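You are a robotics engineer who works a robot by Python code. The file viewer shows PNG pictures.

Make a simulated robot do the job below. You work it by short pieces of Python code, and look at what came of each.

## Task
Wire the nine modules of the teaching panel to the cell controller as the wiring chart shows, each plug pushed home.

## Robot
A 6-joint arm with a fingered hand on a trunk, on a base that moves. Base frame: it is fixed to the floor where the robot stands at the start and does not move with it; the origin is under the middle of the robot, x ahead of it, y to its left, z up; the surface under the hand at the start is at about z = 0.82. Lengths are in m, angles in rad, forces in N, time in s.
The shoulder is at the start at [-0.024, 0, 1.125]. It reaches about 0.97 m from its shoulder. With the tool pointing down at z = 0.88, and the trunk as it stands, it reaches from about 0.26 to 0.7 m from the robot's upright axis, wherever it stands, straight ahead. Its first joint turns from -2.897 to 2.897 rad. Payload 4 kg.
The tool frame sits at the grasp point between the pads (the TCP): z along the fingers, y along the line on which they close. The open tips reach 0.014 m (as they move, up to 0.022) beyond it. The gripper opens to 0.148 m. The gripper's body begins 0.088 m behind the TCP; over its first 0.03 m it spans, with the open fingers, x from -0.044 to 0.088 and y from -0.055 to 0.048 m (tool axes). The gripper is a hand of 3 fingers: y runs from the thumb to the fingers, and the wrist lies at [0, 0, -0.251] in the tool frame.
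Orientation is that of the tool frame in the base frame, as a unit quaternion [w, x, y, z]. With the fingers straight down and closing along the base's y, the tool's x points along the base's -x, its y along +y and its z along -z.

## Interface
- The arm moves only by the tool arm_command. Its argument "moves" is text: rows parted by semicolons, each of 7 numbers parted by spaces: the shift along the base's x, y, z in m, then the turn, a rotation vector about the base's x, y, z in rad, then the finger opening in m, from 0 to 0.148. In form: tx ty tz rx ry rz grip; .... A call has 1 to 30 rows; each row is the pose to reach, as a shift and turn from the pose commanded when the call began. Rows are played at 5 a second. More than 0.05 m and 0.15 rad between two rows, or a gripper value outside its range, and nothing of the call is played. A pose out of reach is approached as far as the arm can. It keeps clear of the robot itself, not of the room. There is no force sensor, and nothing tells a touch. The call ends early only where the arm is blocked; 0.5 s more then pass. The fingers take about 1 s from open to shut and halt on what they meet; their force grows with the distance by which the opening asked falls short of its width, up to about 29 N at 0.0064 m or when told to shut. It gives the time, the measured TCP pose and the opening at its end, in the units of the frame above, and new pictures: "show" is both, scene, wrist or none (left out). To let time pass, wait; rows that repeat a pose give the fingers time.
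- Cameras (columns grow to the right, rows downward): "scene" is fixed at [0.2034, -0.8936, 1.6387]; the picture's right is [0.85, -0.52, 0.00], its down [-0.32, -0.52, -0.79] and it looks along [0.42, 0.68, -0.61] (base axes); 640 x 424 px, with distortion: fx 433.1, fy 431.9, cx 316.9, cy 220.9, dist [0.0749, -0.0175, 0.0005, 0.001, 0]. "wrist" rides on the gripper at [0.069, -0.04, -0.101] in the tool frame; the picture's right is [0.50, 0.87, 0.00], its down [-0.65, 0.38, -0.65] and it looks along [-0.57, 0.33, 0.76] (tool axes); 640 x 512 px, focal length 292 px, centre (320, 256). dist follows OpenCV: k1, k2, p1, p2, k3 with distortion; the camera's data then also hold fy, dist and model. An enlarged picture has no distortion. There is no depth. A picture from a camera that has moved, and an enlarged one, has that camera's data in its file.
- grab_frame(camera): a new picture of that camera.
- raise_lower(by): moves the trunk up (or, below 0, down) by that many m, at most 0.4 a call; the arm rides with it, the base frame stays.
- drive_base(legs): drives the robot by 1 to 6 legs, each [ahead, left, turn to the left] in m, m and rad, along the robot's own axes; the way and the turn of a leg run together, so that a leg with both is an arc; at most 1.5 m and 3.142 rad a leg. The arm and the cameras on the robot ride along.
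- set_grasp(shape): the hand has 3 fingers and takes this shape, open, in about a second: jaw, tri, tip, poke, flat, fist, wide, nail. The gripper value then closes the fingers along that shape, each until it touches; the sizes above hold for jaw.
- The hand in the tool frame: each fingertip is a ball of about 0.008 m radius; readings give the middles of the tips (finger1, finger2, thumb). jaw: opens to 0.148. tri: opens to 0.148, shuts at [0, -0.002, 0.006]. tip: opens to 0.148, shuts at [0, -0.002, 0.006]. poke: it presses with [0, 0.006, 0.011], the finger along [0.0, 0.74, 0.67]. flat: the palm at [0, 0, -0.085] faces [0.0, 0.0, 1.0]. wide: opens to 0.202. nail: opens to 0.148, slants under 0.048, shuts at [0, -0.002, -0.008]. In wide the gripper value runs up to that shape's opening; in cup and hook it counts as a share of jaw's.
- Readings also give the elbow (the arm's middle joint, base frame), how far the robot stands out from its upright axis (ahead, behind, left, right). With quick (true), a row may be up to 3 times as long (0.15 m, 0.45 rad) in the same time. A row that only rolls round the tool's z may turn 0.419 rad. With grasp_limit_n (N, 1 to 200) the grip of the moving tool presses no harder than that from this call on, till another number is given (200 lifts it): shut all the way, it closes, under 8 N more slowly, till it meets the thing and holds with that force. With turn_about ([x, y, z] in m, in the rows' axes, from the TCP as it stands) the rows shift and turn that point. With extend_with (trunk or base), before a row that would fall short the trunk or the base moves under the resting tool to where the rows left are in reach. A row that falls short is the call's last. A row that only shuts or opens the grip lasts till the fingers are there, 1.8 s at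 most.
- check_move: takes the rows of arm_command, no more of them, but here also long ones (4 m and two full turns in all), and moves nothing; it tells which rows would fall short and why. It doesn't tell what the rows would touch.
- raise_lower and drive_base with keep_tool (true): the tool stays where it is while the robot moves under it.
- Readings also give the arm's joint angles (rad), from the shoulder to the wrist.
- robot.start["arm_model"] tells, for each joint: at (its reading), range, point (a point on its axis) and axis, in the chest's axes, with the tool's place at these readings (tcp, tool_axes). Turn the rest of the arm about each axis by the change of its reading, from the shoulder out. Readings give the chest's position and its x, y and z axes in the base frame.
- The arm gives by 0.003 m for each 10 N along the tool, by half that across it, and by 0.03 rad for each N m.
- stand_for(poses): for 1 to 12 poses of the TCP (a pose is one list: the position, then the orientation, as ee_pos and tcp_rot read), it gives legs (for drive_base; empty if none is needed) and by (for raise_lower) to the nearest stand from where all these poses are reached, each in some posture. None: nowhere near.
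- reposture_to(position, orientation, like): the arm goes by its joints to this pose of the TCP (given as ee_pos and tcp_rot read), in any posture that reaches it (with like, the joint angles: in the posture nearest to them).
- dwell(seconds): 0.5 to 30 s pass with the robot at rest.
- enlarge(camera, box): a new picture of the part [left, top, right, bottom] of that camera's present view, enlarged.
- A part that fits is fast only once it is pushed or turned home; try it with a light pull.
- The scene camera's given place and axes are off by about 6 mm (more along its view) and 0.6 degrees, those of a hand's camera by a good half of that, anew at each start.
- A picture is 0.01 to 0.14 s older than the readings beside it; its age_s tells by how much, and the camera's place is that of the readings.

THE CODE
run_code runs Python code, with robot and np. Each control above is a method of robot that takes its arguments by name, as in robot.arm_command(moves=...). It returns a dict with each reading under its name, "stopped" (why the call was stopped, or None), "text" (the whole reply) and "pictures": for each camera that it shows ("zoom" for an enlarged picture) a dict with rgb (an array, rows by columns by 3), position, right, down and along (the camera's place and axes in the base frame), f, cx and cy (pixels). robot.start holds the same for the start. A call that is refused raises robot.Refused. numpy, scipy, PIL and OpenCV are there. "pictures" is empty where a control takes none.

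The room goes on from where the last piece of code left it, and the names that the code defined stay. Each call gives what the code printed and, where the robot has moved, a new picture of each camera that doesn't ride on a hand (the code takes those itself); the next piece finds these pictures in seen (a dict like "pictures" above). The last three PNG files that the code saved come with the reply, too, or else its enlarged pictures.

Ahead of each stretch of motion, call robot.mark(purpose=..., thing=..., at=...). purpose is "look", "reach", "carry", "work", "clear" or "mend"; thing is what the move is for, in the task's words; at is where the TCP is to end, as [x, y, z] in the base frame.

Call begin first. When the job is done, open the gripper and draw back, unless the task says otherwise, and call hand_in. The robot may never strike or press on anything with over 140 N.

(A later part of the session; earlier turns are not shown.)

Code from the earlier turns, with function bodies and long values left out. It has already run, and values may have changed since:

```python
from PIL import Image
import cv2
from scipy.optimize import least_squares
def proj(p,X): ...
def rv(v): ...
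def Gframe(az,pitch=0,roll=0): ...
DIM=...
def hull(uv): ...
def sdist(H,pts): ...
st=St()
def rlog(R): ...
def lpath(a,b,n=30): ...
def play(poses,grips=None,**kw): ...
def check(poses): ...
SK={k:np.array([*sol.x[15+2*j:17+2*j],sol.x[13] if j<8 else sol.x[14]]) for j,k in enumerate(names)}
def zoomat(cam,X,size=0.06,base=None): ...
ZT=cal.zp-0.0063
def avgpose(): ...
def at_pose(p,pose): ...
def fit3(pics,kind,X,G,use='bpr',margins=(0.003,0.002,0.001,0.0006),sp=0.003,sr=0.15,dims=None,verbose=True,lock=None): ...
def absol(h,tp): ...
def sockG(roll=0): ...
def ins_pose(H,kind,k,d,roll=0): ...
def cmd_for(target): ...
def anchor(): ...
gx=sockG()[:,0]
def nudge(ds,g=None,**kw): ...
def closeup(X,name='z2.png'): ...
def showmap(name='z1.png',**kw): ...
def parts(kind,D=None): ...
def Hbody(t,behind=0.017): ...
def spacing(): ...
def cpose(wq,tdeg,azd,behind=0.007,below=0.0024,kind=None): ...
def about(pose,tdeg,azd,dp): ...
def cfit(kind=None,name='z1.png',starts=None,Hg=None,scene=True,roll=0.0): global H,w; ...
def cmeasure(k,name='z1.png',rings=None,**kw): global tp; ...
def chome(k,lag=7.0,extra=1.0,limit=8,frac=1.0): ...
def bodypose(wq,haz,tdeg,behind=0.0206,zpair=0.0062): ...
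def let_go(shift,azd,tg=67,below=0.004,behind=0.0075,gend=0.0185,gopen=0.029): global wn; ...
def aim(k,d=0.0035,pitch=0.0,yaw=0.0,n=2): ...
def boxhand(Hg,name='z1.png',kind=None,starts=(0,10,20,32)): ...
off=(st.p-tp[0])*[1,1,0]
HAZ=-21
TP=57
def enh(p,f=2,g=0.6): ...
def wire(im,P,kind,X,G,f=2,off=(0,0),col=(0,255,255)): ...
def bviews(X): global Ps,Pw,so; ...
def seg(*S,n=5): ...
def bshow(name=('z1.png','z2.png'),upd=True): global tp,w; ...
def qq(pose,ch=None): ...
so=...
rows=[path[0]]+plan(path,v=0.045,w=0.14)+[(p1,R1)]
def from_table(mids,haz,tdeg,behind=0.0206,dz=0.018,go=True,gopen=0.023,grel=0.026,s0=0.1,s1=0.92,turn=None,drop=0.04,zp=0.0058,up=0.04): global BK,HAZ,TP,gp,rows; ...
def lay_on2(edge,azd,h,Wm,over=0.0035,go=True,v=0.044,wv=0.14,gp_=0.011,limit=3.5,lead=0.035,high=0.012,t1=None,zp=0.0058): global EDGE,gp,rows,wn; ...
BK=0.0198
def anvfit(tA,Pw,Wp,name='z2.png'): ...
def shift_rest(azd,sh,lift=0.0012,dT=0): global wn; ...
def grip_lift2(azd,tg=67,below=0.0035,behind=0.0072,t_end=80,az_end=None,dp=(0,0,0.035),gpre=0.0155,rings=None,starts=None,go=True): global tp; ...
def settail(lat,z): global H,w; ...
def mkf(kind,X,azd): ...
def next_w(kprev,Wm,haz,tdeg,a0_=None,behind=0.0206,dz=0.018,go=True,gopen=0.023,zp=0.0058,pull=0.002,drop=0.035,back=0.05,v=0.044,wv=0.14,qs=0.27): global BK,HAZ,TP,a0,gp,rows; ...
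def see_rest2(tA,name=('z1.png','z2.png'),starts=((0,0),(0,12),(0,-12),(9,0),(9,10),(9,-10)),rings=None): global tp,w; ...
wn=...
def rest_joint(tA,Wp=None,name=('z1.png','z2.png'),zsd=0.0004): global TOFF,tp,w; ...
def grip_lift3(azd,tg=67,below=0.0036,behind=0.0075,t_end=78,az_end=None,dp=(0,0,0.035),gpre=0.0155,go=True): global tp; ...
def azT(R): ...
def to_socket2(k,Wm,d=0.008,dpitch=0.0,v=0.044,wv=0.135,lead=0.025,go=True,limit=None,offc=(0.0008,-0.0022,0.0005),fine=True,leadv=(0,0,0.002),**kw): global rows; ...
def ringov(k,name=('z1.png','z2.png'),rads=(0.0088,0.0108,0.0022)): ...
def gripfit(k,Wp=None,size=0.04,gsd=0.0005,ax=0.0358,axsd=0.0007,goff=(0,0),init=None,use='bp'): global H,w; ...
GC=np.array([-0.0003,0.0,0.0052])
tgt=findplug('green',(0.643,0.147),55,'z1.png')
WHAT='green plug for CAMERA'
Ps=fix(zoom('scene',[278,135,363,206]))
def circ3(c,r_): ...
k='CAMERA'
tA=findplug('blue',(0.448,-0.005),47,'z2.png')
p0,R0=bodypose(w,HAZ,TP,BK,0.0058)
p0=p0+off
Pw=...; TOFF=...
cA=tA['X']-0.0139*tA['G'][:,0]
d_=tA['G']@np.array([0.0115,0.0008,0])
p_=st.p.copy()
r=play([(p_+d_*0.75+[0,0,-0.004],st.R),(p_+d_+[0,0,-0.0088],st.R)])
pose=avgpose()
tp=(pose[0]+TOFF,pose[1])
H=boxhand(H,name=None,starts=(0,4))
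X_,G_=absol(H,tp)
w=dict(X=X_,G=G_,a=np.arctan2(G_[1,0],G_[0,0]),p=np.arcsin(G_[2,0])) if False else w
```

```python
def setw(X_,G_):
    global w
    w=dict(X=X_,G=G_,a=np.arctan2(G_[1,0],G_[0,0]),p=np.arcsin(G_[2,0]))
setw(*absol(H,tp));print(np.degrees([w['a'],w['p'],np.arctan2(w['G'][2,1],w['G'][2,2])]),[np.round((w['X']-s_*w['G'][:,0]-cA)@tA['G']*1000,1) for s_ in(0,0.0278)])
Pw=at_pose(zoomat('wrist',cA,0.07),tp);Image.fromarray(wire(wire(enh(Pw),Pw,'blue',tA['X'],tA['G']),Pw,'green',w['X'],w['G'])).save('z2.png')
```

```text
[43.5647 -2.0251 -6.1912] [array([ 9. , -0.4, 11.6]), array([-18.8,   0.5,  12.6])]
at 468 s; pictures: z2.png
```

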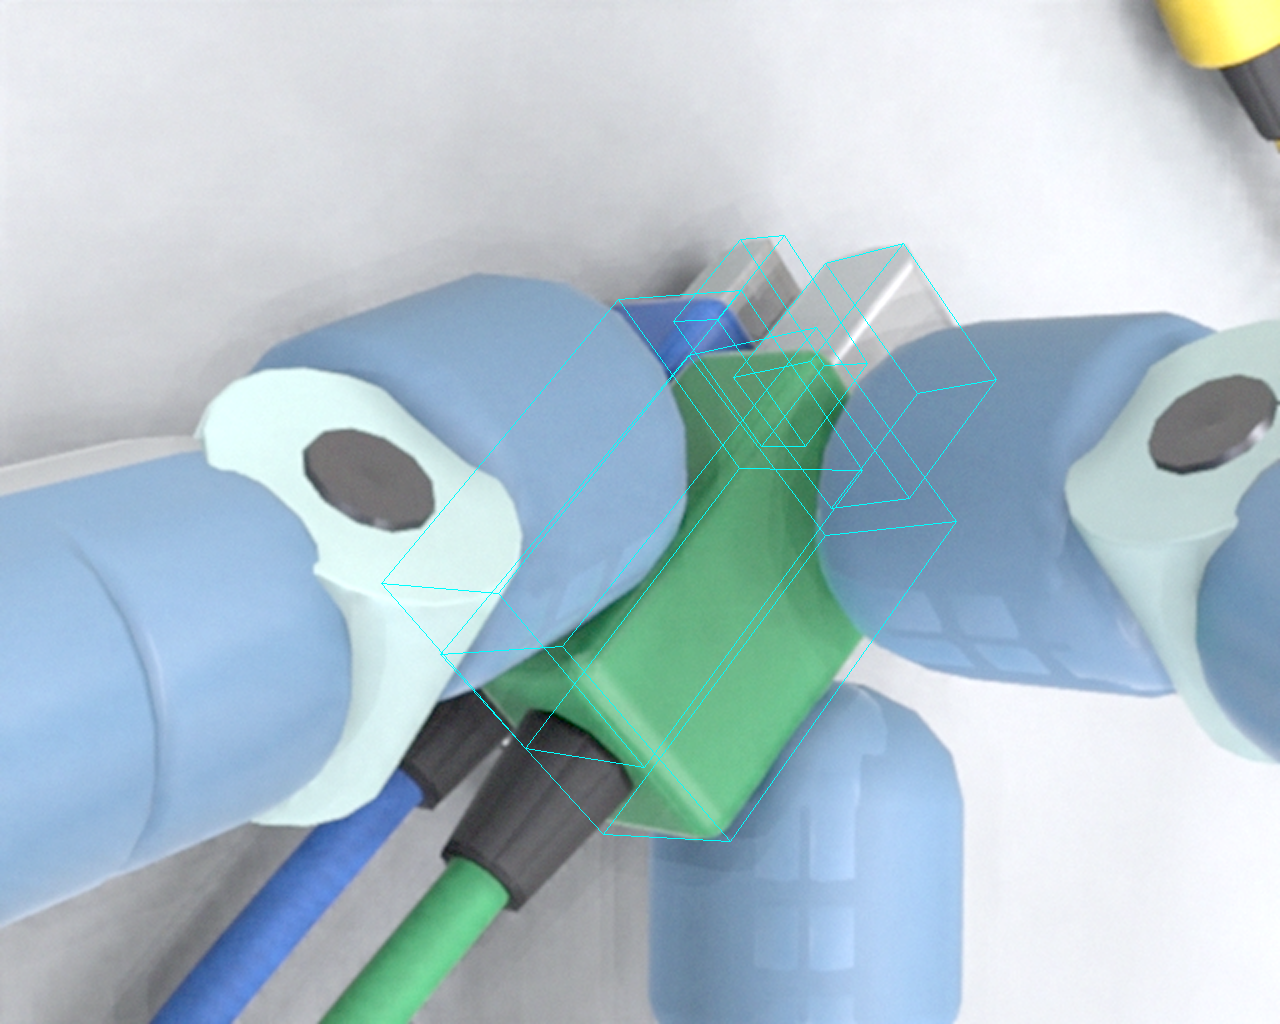

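```python
G_=Gframe(np.radians(44));X_=w['X'].copy();X_[2]=ZT+0.0195;setw(X_,G_)
if let_go([0,0,0],44,tg=66,behind=0.009,gend=0.0195):
    pose=avgpose();tp=(pose[0]+TOFF,pose[1]);Pw=at_pose(zoomat('wrist',wn['X']-0.014*G_[:,0],0.07),tp)
    f_=fit3([Pw],'green',wn['X'],wn['G'],use='bpr',margins=(0.005,0.003,0.002,0.001,0.0006),lock=[2,3,4],sp=0.004,sr=0.2);setw(f_['X'],f_['G'])
    print('tips rel plug mm',[np.round(w['G'].T@(tp[0]+tp[1]@np.array(t_)-w['X'])*1000,1).tolist() for t_ in st.r['fingertips']],[np.round((w['X']-s_*w['G'][:,0]-cA)@tA['G']*1000,1) for s_ in(0,0.0278)])
    im=wire(wire(enh(Pw),Pw,'blue',tA['X'],tA['G']),Pw,'green',w['X'],w['G']);cv2.polylines(im,[(hull(proj(Pw,w['X']+parts('green')[2]@w['G'].T))*2).astype(np.int32)],True,(255,0,255),1);Image.fromarray(im).save('z2.png')
```

```text
t 470.4 stopped: None pos [ 0.4246 -0.0263  0.8434] err mm [ 0.4 -1.9 -0.5] deg [ 0.14 -0.11 -0.26] gap 0.0188 q [62, 59, 0, 101, -109, -77, 74]
[[0.016, 0.0094, 0.0055], [-0.0163, 0.0093, 0.0059], [-0.0004, -0.018, 0.005]]
green front [ 0.4524 -0.0019  0.8404] az 40.7 pitch 0.0 roll -0.0 res 0.08 [[85, 36, 22, 0]] sd mm [0.19 0.08 0.01] deg [0.  0.  0.2] {}
tips rel plug mm [[-23.5, -0.2, 18.4], [-33.7, -16.9, -7.4], [-36.0, 14.7, -7.0]] [array([ 6. , -2.1, 13. ]), array([-21.7,   0.2,  13. ])]
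at 470 s; pictures: scene, z2.png
```

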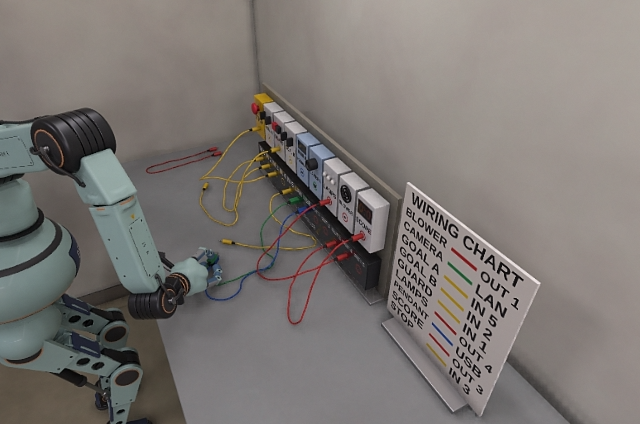

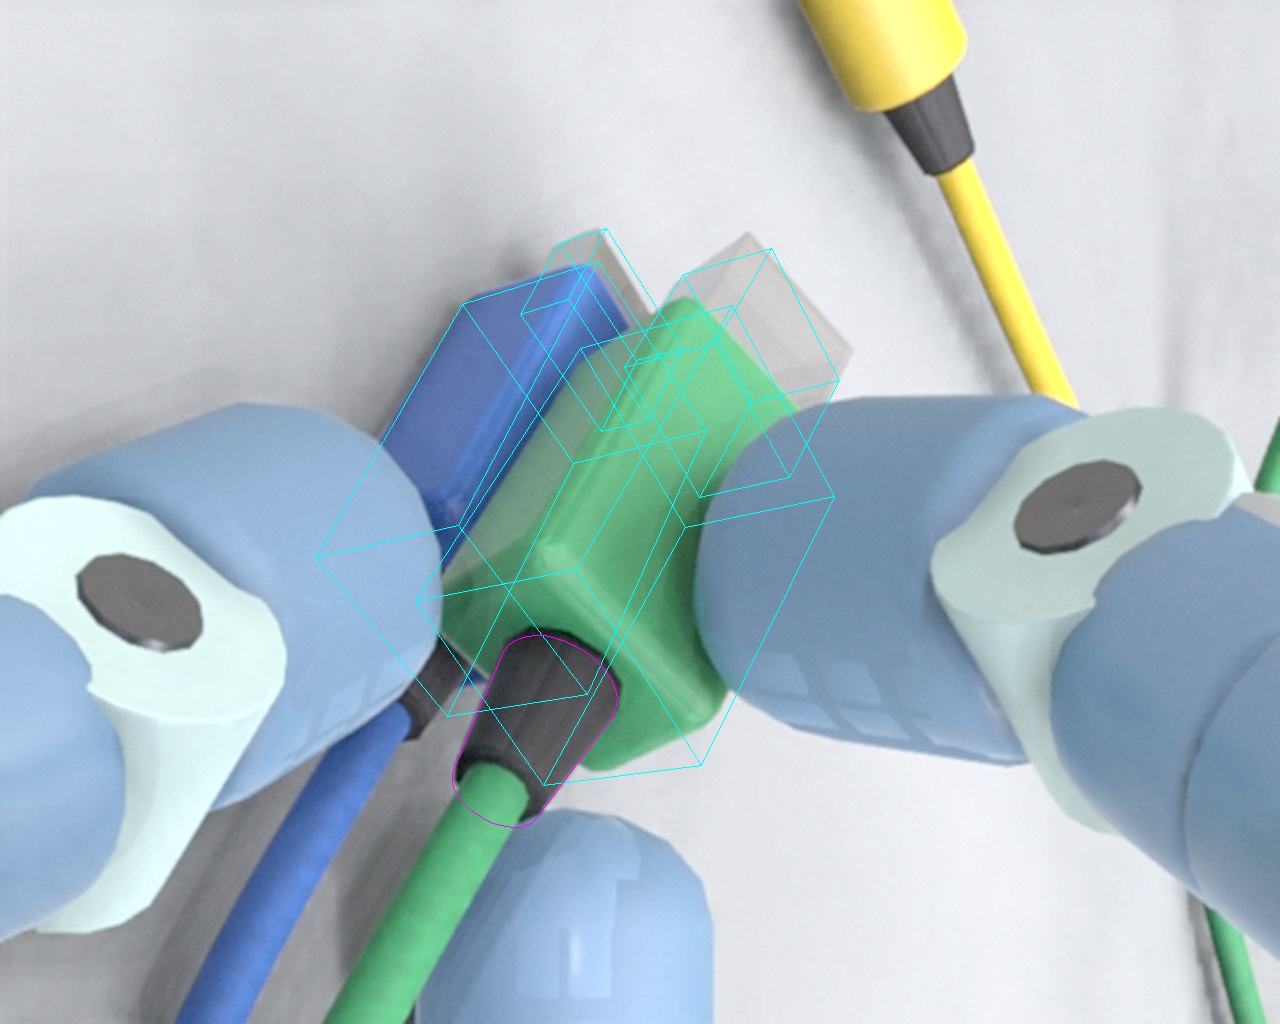

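```python
def wfit(kind,X,G,Pw,Wp,zc=None,name='z2.png',extra=None):
    """pose from hand-picked points in the 2x wrist picture; zc: height of the surface that its lowest edge rests on"""
    B=parts(kind);get=lambda x:(X+G@x[:3],G@rv(x[3:]));E=[q/2 for q in Wp]
    def f(x):
        X_,G_=get(x);sc=Pw['f']/((X_-Pw['position'])@Pw['along']);r=[sdist(hull(proj(Pw,X_+q_@G_.T)),ee)/sc*1000 for q_,ee in zip(B,E) if len(ee)]
        if zc is not None:
            V=np.array([[-0.014,s_*0.0072,-0.0058] for s_ in(-1,1)]);r.append([((X_+V@G_.T)[:,2].min()-0.0007-zc)*1000])
        if extra: r.append(extra(X_,G_))
        return np.concatenate(r+[x/np.r_[[0.005]*3,0.5,0.15,0.2]*0.2])
    s=least_squares(f,np.zeros(6),loss='soft_l1',f_scale=0.3,x_scale=np.r_[[0.001]*3,[0.04]*3]);setw(*get(s.x));G_=w['G']
    print('front',w['X'],'az,pitch,roll',np.round(np.degrees([w['a'],w['p'],np.arctan2(G_[2,1],G_[2,2])]),1),'res %.2f'%np.median(np.abs(s.fun)),'sd',np.round(np.sqrt(np.diag(np.linalg.inv(s.jac.T@s.jac)))*0.3*np.r_[[1000]*3,[57]*3],1))
    G0=Gframe(w['a'],w['p']);print('tips rel axis mm',[np.round(G0.T@(tp[0]+tp[1]@np.array(t_)-w['X'])*1000,1).tolist() for t_ in st.r['fingertips']])
    im=wire(enh(Pw),Pw,kind,w['X'],G_);cv2.polylines(im,[(hull(proj(Pw,w['X']+B[2]@G_.T))*2).astype(np.int32)],True,(255,0,255),1);Image.fromarray(im).save(name)
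Wp=[seg((445,575),(578,385),(610,350),(672,300),(703,307),(795,405),(445,635),(485,678),(612,767),(705,727),n=6),seg((668,292),(742,237),(755,237),(848,345),(850,355),(812,398),n=6),seg((462,755),(502,660),(545,798),(612,695),n=4),np.zeros((0,2))]
wfit('green',w['X']+[0,0,0.0015],w['G']@rv([np.radians(-18),0,0]),Pw,Wp,zc=ZT+0.013)
print([np.round((w['X']-s_*w['G'][:,0]-cA)@tA['G']*1000,1) for s_ in(0,0.0278)])
```

```text
front [ 0.4513 -0.0014  0.8415] az,pitch,roll [ 40.4  -0.8 -17. ] res 0.09 sd [0.6 0.2 0.5 1.1 0.7 0.3]
tips rel axis mm [[-23.3, -1.5, 16.9], [-32.9, -18.2, -9.0], [-35.5, 13.3, -8.6]]
[array([ 5.6, -1. , 14.1]), array([-22.1,   1.5,  14.5])]
at 470 s; pictures: z2.png
```

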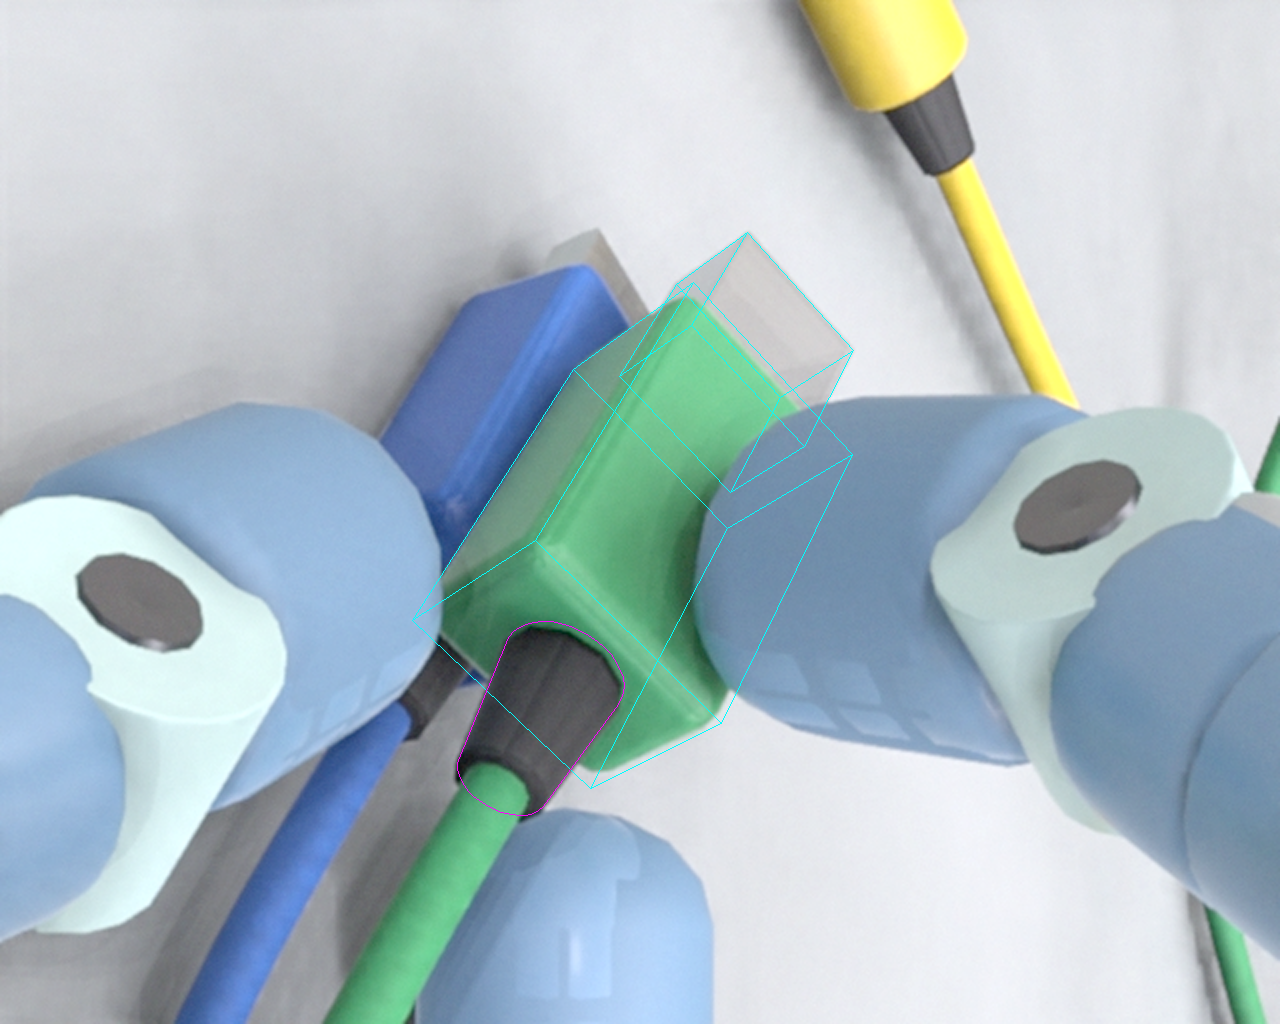

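```python
def grip_only(azd,tg=67,below=0.0036,behind=0.0075,t_end=78,az_end=None,dp=(0,0,0.035),gpre=0.0155,gc=0.004,limit=5):
    global tp
    anchor();e_=cmd_for(cpose(w,tg,azd,below=below,behind=behind));a_=(st.p.copy(),st.R.copy());n=int(np.ceil(max(np.linalg.norm(rlog(e_[1]@a_[1].T))/0.125,np.linalg.norm(e_[0]-a_[0])/0.004,1)))
    L_=lpath(a_,e_,n+1)[1:];print('adjust',np.round((e_[0]-a_[0])*1000,1),n,'rows');az_end=azd if az_end is None else az_end;dp=np.array(dp,float)
    ang=np.radians(np.hypot(t_end-tg,az_end-azd));m=int(max(3,np.ceil(ang/0.125+0.8),np.ceil(np.linalg.norm(dp)/0.03+1)));S=(np.arange(1,m+1)-0.7)/(m-0.7)
    U=[about(e_,tg+(t_end-tg)*s_,azd+(az_end-azd)*s_,dp*[s_*s_,s_*s_,1-(1-s_)**1.6]) for s_ in S]
    c_=check(L_+U).split('\n')[0]
    if 'every row' not in c_: print(c_,[np.round(p_,3).tolist() for p_,_ in U]);return
    robot.mark(purpose='reach',thing=WHAT+': grip its strain relief',at=[float(x) for x in e_[0]])
    r=play(L_+[e_]*3,[st.g]*(n-1)+[min(st.g,gpre)]+[gc]*3,grasp_limit_n=limit);print(r['fingertips'],'spacing %.1f'%spacing())
    robot.mark(purpose='carry',thing=WHAT,at=[float(x) for x in SK[k]-0.045*gx])
    r=play(U);print(r['fingertips'],'spacing %.1f'%spacing());pose=avgpose();tp=(pose[0]+TOFF,pose[1]);return True
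if grip_only(41,68,behind=0.0085,t_end=78,az_end=15,dp=(0.025,-0.008,0.055),gpre=0.0165,gc=0.0035):
    cfit(starts=[(0,0),(8,0),(15,0),(8,8),(8,-8)],roll=np.radians(-15));closeup(w['X']-0.015*w['G'][:,0]);print('roll %.1f'%np.degrees(np.arctan2(w['G'][2,1],w['G'][2,2])))
```

```text
adjust [-3.9 -0.7  2.4] 2 rows
t 471.9 stopped: None pos [ 0.4221 -0.0273  0.845 ] err mm [ 1.8 -2.2 -1.3] deg [-0.19  0.03 -0.03] gap 0.0085 q [63, 59, 0, 103, -107, -78, 73]
[[0.0088, 0.0052, 0.0056], [-0.0089, 0.0054, 0.0054], [0.0002, -0.0111, 0.0049]] spacing 18.8
t 473.4 stopped: None pos [ 0.4441 -0.032   0.8996] err mm [ 0.2 -0.9 -0.8] deg [ 0.28  0.08 -0.15] gap 0.0084 q [62, 54, 0, 122, -77, -84, 63]
[[0.0077, 0.0032, 0.0044], [-0.0088, 0.0046, 0.0049], [0.0002, -0.0111, 0.0049]] spacing 18.1
scores [149, 149, 148, 148, -263] in hand: pitch up 13.5 yaw 1.1 world az 19.4 pitch 0.7 [[49, 65, 0, 0], [60, 30, 0, 0]] sd [0.14 0.05 0.05]
tips rel plug mm [[-34.8, 1.5, 10.3], [-38.1, -7.3, -3.4], [-36.7, 10.8, -2.8]]
roll -2.0
at 473 s; pictures: scene, z1.png, z2.png
```

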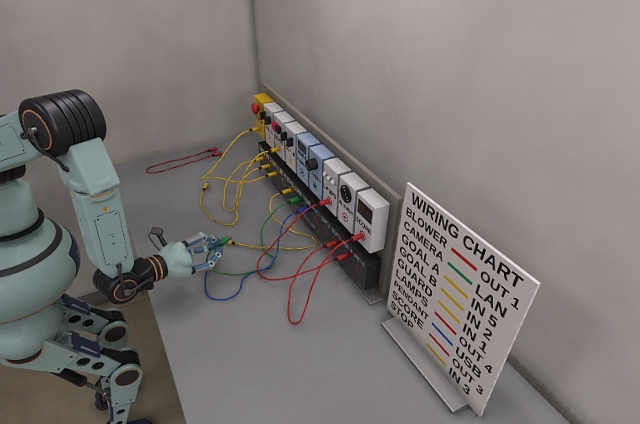

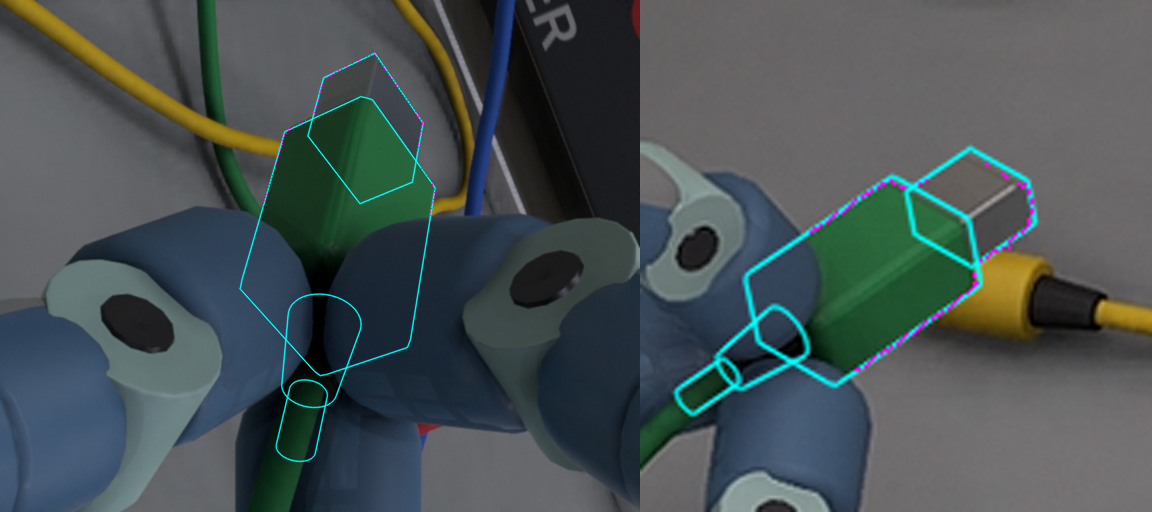

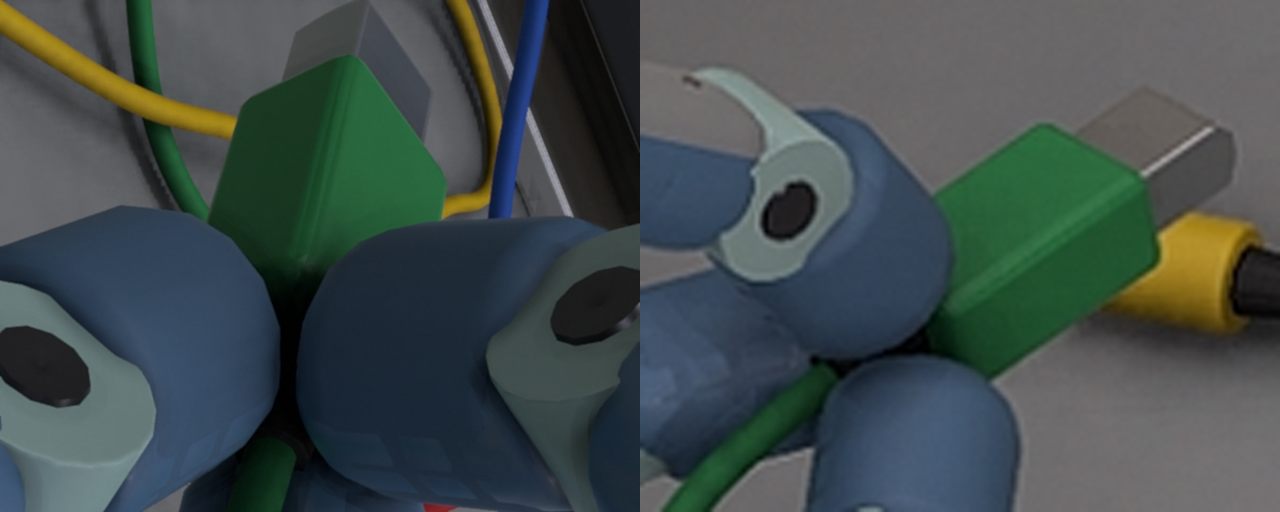

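```python
RINGS=['CAMERA','PENDANT','GOALB','BLOWER','OUT1','OUT2','IN4']
Wm=[[0.505,-0.045,0.96,6,78],[0.585,-0.05,1.0,-3,77]]
to_socket2('CAMERA',Wm,v=0.04,d=0.007,rings=RINGS,starts=[(12,3),(8,0)])
im,g=showmap('z3.png',x0=0.25,x1=0.85,y0=-0.3,y1=0.6,res=0.0008)
```

```text
q start [62, 54, 0, 122, -77, -84, 63] end [35, 39, 0, 111, -32, -58, 79] min|q6| 58 limit margin 22 ikerr 0.0000
clear {'panel': (0.037, 'tips', 1.0), 'knobs': (0.034, 'knuckle', 1.0), 'plugs': (0.052, 'knuckle', 1.0), 'table': (0.054, 'palm', 0.0)}
9 rows
every row is in reach pin to face [228. 203. 176. 146. 114.  80.  46.  18.   8.] end az,T [-8.2 77.1]
t 475.6 stopped: None pos [ 0.6712 -0.0551  1.0092] err mm [-0.4 -0.6  0.9] deg [ 0.08 -0.2   0.03] gap 0.0076 q [35, 39, 0, 111, -32, -58, 79]
[[0.007, 0.0057, 0.004], [-0.008, 0.0058, 0.0051], [-0.0008, -0.0102, 0.0059]] spacing 17.6
true [ 0.6721 -0.0562  1.0103] true-cmd mm [ 0.47 -1.68  2.01] [-0.11 -0.17  0.02] 5
scores [93, 92, 91] in hand: pitch up 10.7 yaw 5.2 world az -3.6 pitch -1.9 [[32, 26, 0, 0], [61, 40, 0, 0]] sd [0.2  0.09 0.06]
tips rel plug mm [[-35.9, -0.1, 10.8], [-37.9, -7.5, -2.2], [-35.9, 9.9, -4.0]]
TIP rel socket mm [-7.12  0.49  0.14] front gap 19.01 roll,pitch(down+),yaw [2.  1.9 0.6] [-50.8  -0.    1.5]
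at 476 s; pictures: scene, z1.png, z2.png, z3.png
```

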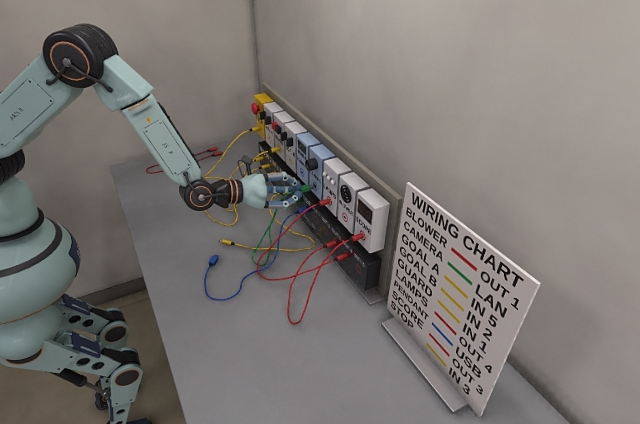

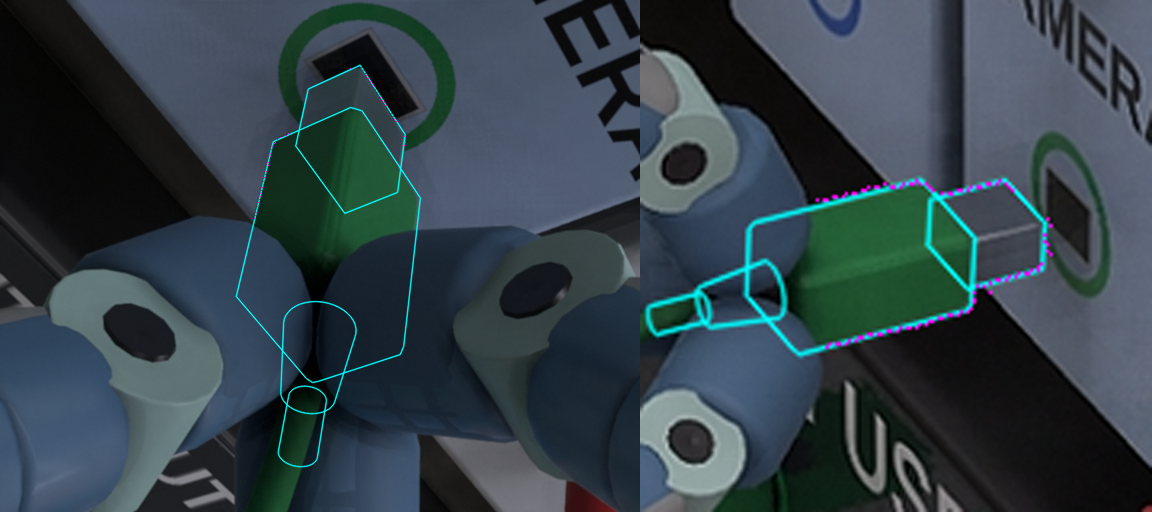

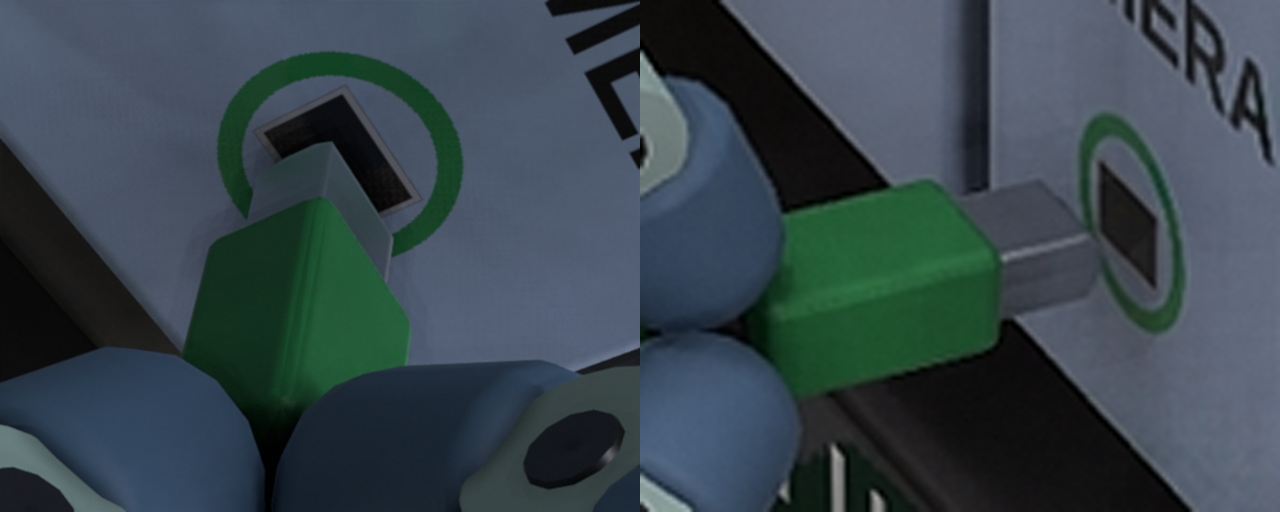

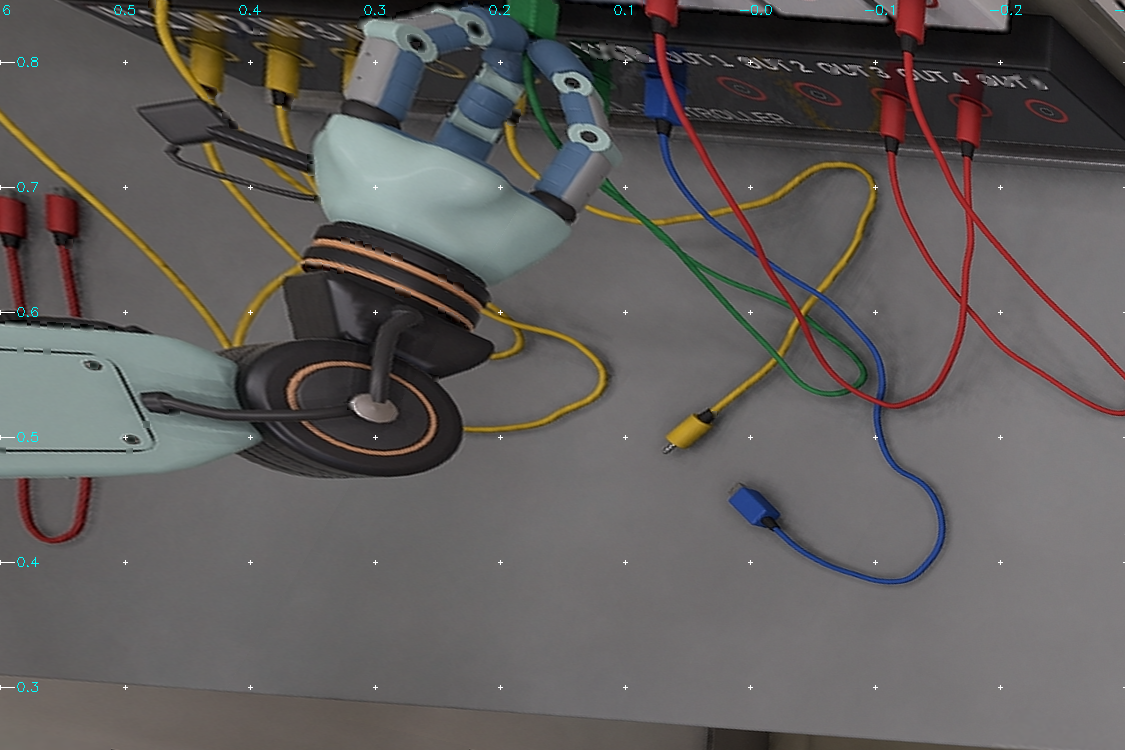

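```python
def gshow(name=('z1.png','z2.png')):
    a_,b_=bviews(w['X']+0.008*gx);kind=tgt['kind']
    Image.fromarray(wire(a_,Pw,kind,w['X'],w['G'])).save(name[0]);Image.fromarray(wire(b_,Ps,kind,w['X'],w['G'],8,so)).save(name[1])
robot.mark(purpose='work',thing=WHAT+': push into '+k,at=[float(x) for x in ins_pose(H,'green',k,-DIM['green']['pl'])[0]])
aim(k,d=0.002);cmeasure(k,name=None,rings=RINGS,starts=[(11,5)]);gshow()
```

```text
t 476.4 stopped: None pos [ 0.6766 -0.0562  1.0073] err mm [-0.  -1.5  0.9] deg [ 0.08 -0.   -0.13] gap 0.0076 q [34, 40, 0, 110, -29, -60, 76]
[[0.007, 0.0057, 0.004], [-0.008, 0.0058, 0.0051], [-0.0008, -0.0102, 0.0059]]
true [ 0.6769 -0.0572  1.0073] true-cmd mm [ 0.22 -2.54  0.86] [-0.06  0.07 -0.23] 5
scores [97, 97] in hand: pitch up 10.6 yaw 5.3 world az -4.4 pitch -0.3 [[11, 35, 0, 0], [61, 50, 0, 0]] sd [0.13 0.1  0.06]
tips rel plug mm [[-35.9, 0.1, 10.9], [-37.9, -7.4, -2.0], [-35.8, 9.9, -4.0]]
TIP rel socket mm [-2.25 -1.08 -1.46] front gap 14.15 roll,pitch(down+),yaw [ 0.9  0.3 -0.1] [-45.9  -1.   -1.3]
at 476 s; pictures: scene, z1.png, z2.png
```

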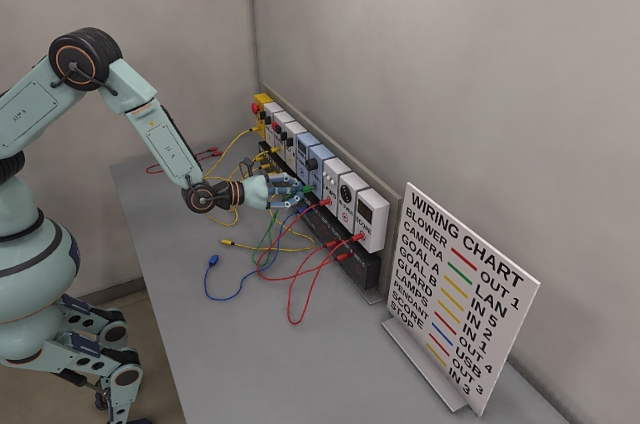

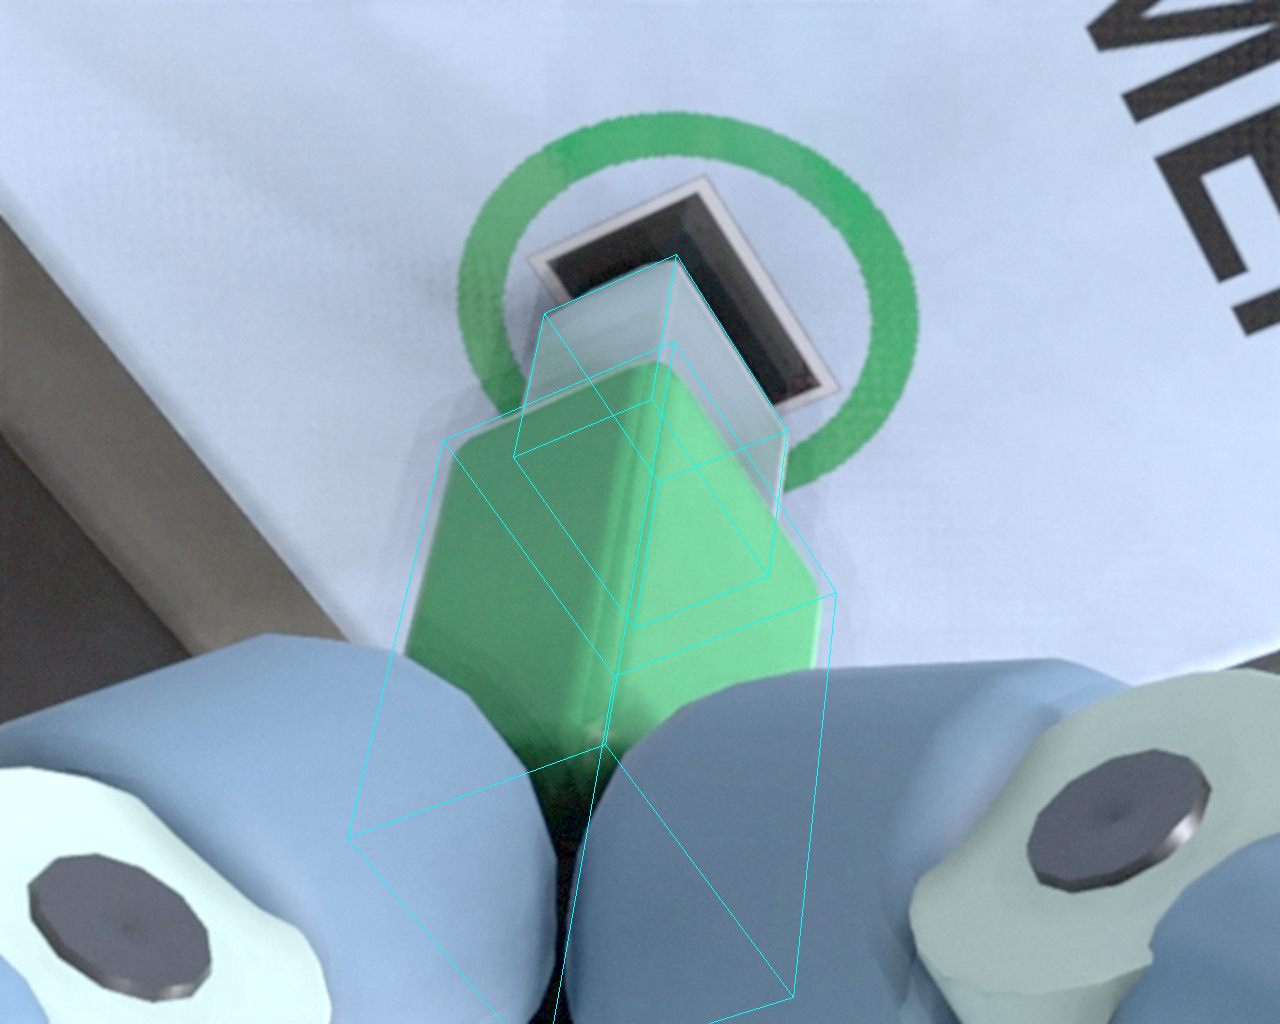

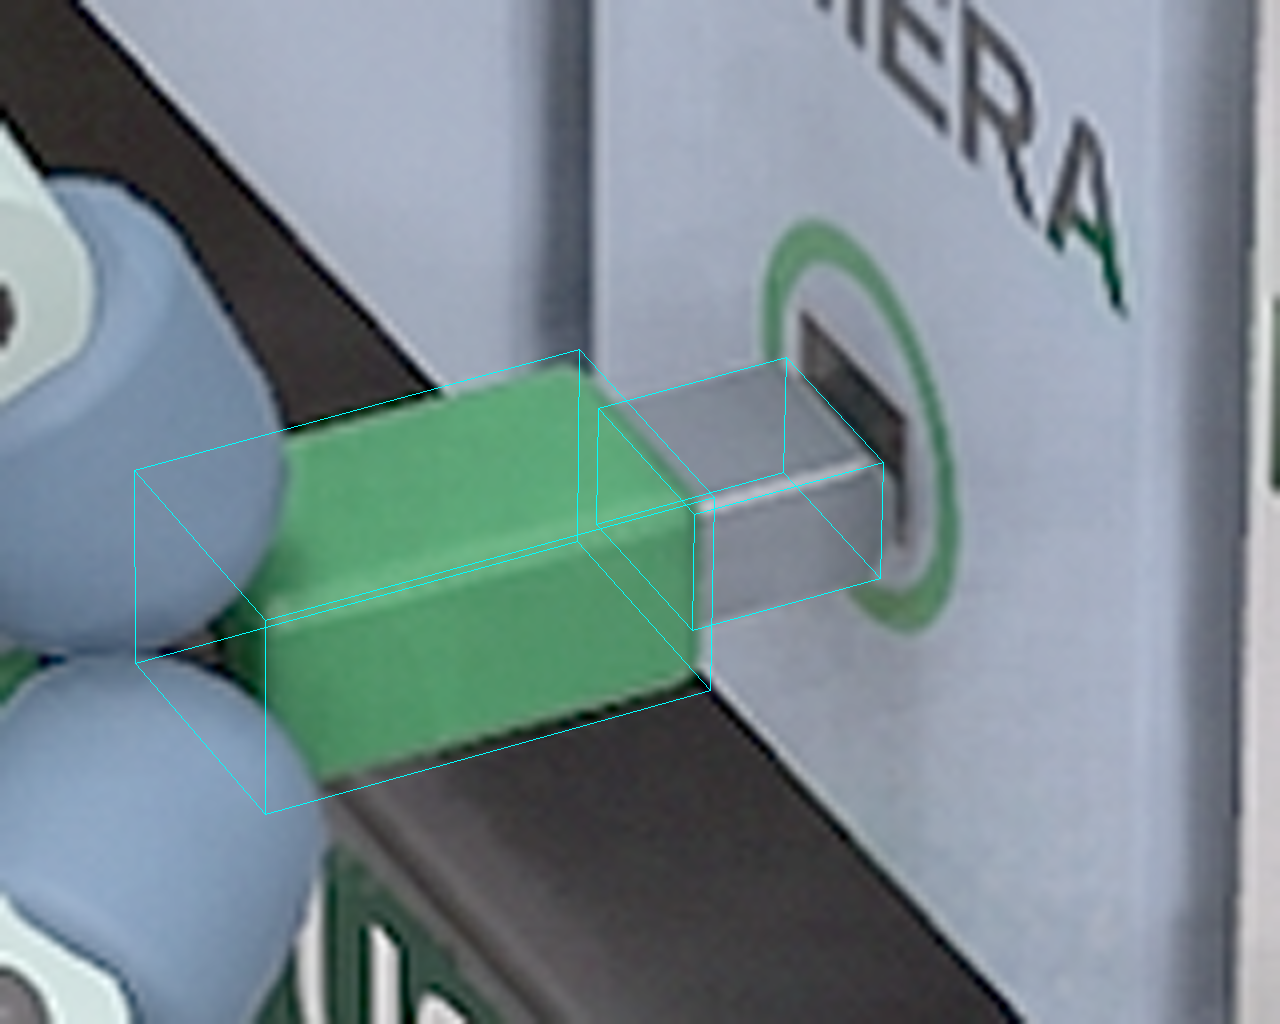

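```python
FREE=(tp[0]-st.p)@gx*1000
r=nudge([[0.3,0.8,1.15],[1.6,0.8,1.15],[4.5,0.8,1.15],[6.5,0.8,1.15]]);print(r['fingertips'])
cmeasure(k,name=None,rings=RINGS,starts=[(11,5)]);gshow();print('lag %.1f'%(FREE-(tp[0]-st.p)@gx*1000))
```

```text
t 477.5 stopped: None pos [ 0.6816 -0.0567  1.008 ] err mm [-1.6 -2.4  0.4] deg [ 0.11  0.07 -0.15] gap 0.0076 q [34, 40, 0, 109, -29, -59, 76]
[[0.007, 0.0057, 0.004], [-0.008, 0.0058, 0.0051], [-0.0008, -0.0102, 0.0059]]
true [ 0.6814 -0.0569  1.0082] true-cmd mm [-1.73 -2.61  0.62] [-0.02  0.11 -0.24] 4
scores [84, 84] in hand: pitch up 12.4 yaw 6.6 world az -3.1 pitch 1.5 [[5, 54, 0, 0], [55, 48, 0, 0]] sd [0.09 0.07 0.07]
tips rel plug mm [[-33.5, 0.5, 11.4], [-36.0, -7.0, -1.5], [-33.7, 10.3, -3.5]]
TIP rel socket mm [0.22 0.14 0.32] front gap 11.68 roll,pitch(down+),yaw [ 0.7 -1.5  1.2] [-43.5  -0.7  -0.8]
lag 1.9
at 477 s; pictures: scene, z1.png, z2.png
```

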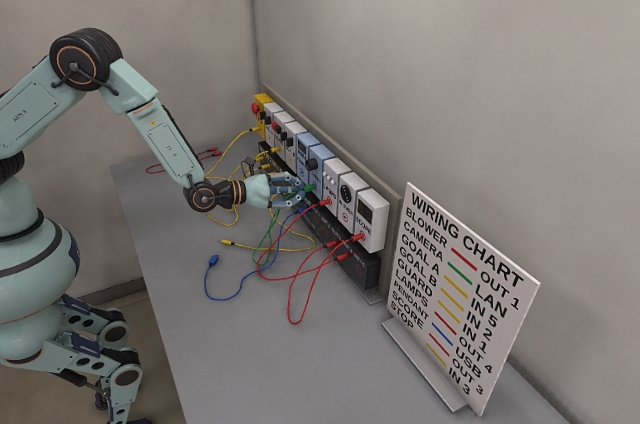

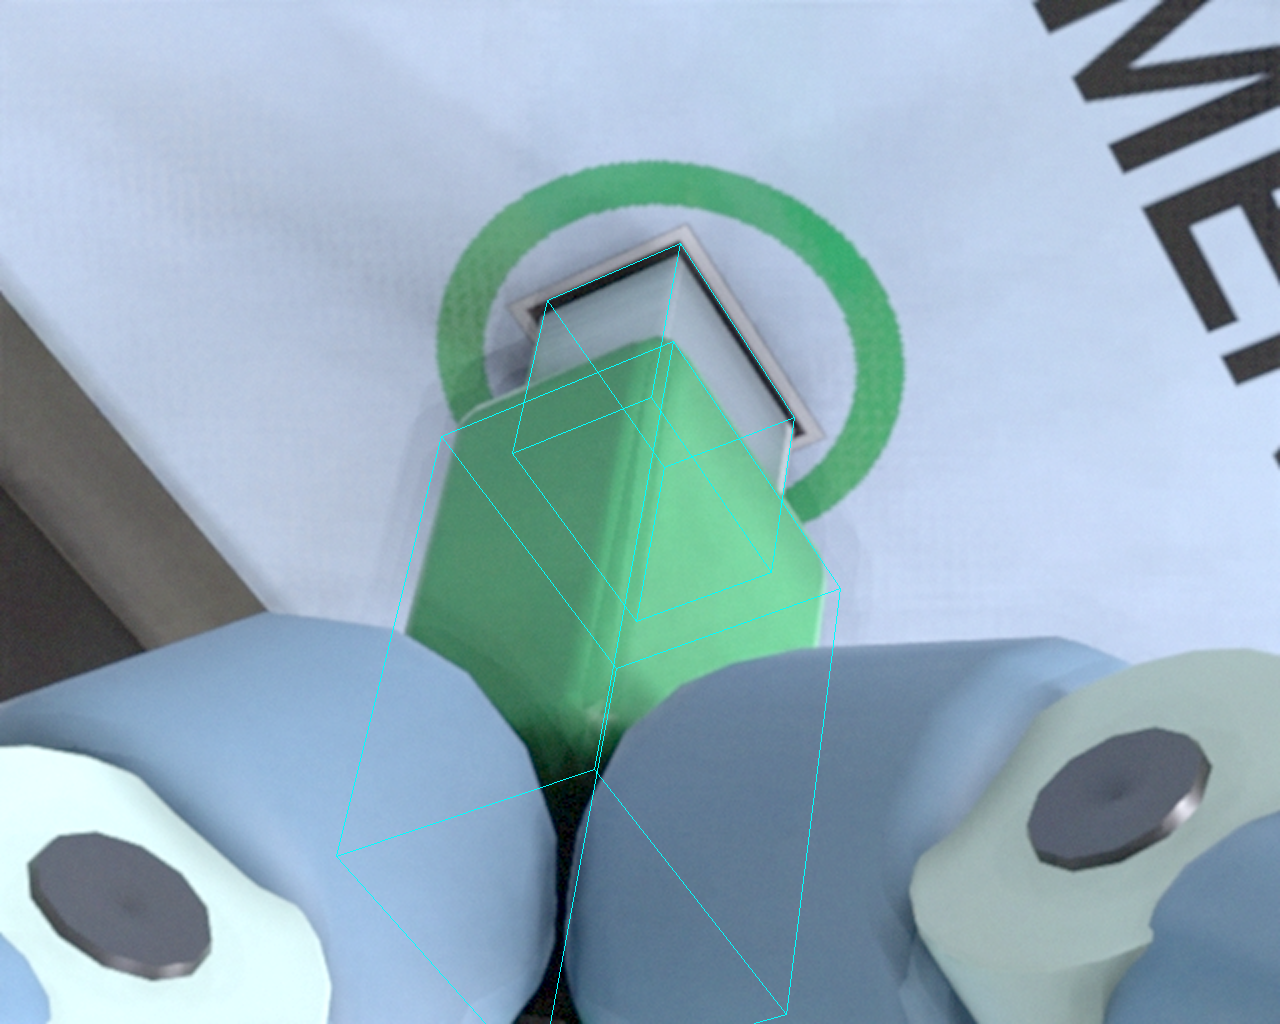

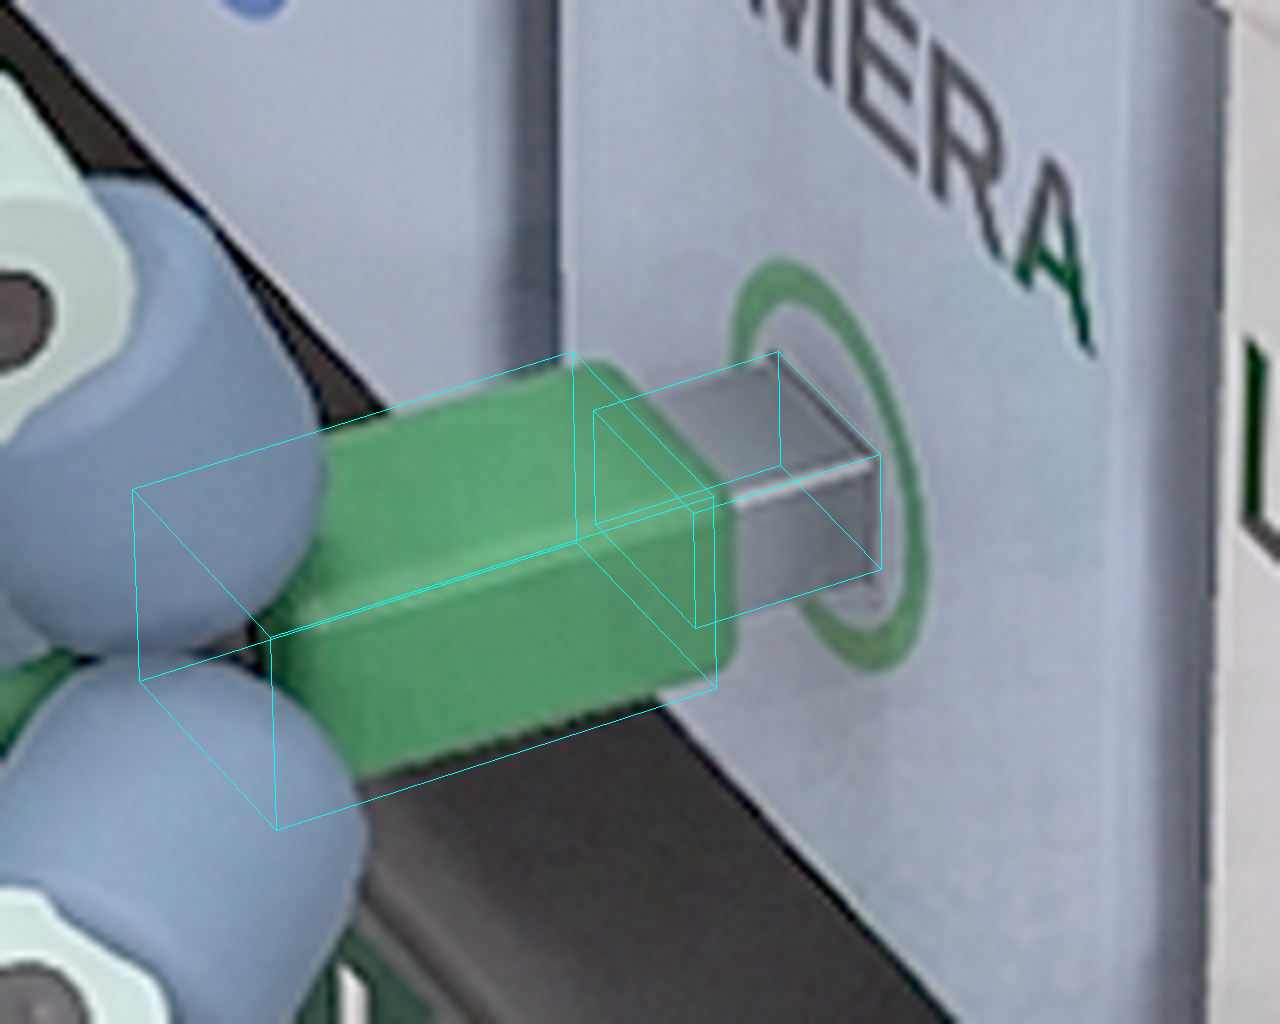

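```python
setw(SK[k]-0.0094*gx,sockG());settail(-0.5,-0.4);st.g=0;chome(k,lag=7.5)
setw(SK[k].copy(),sockG());a_,b_=bviews(w['X']);Image.fromarray(wire(a_,Pw,'green',w['X'],w['G'])).save('z1.png');Image.fromarray(wire(b_,Ps,'green',w['X'],w['G'],8,so)).save('z2.png')
print('grip centre',np.round(sockG().T@(tp[0]+tp[1]@GC-SK[k])*1000,1))
```

```text
advance 16.3 tail [0.5 0.4] side 1.0
t 478.5 stopped: None pos [ 0.6908 -0.0572  1.0074] err mm [-8.7 -3.2 -0.6] deg [ 0.17  0.29 -0.3 ] gap 0.0076 q [33, 41, 0, 107, -28, -57, 76]
[[0.0071, 0.0037, 0.0039], [-0.008, 0.0058, 0.0051], [-0.0008, -0.0102, 0.0059]]
true [ 0.6913 -0.0575  1.0087] true-cmd mm [-8.17 -3.54  0.78] [ 0.1   0.27 -0.4 ] 2
true [ 0.6913 -0.0575  1.0087] true-cmd mm [-8.17 -3.54  0.78] [ 0.1   0.27 -0.4 ] 2
green front [ 0.7342 -0.0658  1.0086] az -32.0 pitch 20.7 roll 4.3 res 0.15 [[13, 0, 0, 0], [62, 0, 0, 0]] sd mm [0.26 0.33 0.39] deg [2.6 2.1 2.7] {}
tips rel plug mm [[-31.0, -11.8, 20.4], [-33.0, -21.8, 8.9], [-39.4, -5.4, 8.2]]
TIP rel socket mm [12.19 -8.58  7.18] front gap -2.34 roll,pitch(down+),yaw [ -0.8 -21.3 -26.7]
lag 8.3 (array([12.192 , -8.5838,  7.1756]), array([-23.9874,  10.4505,  -8.2656]))
grip centre [-36.    1.1   1.8]
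at 479 s; pictures: scene, z1.png, z2.png
```

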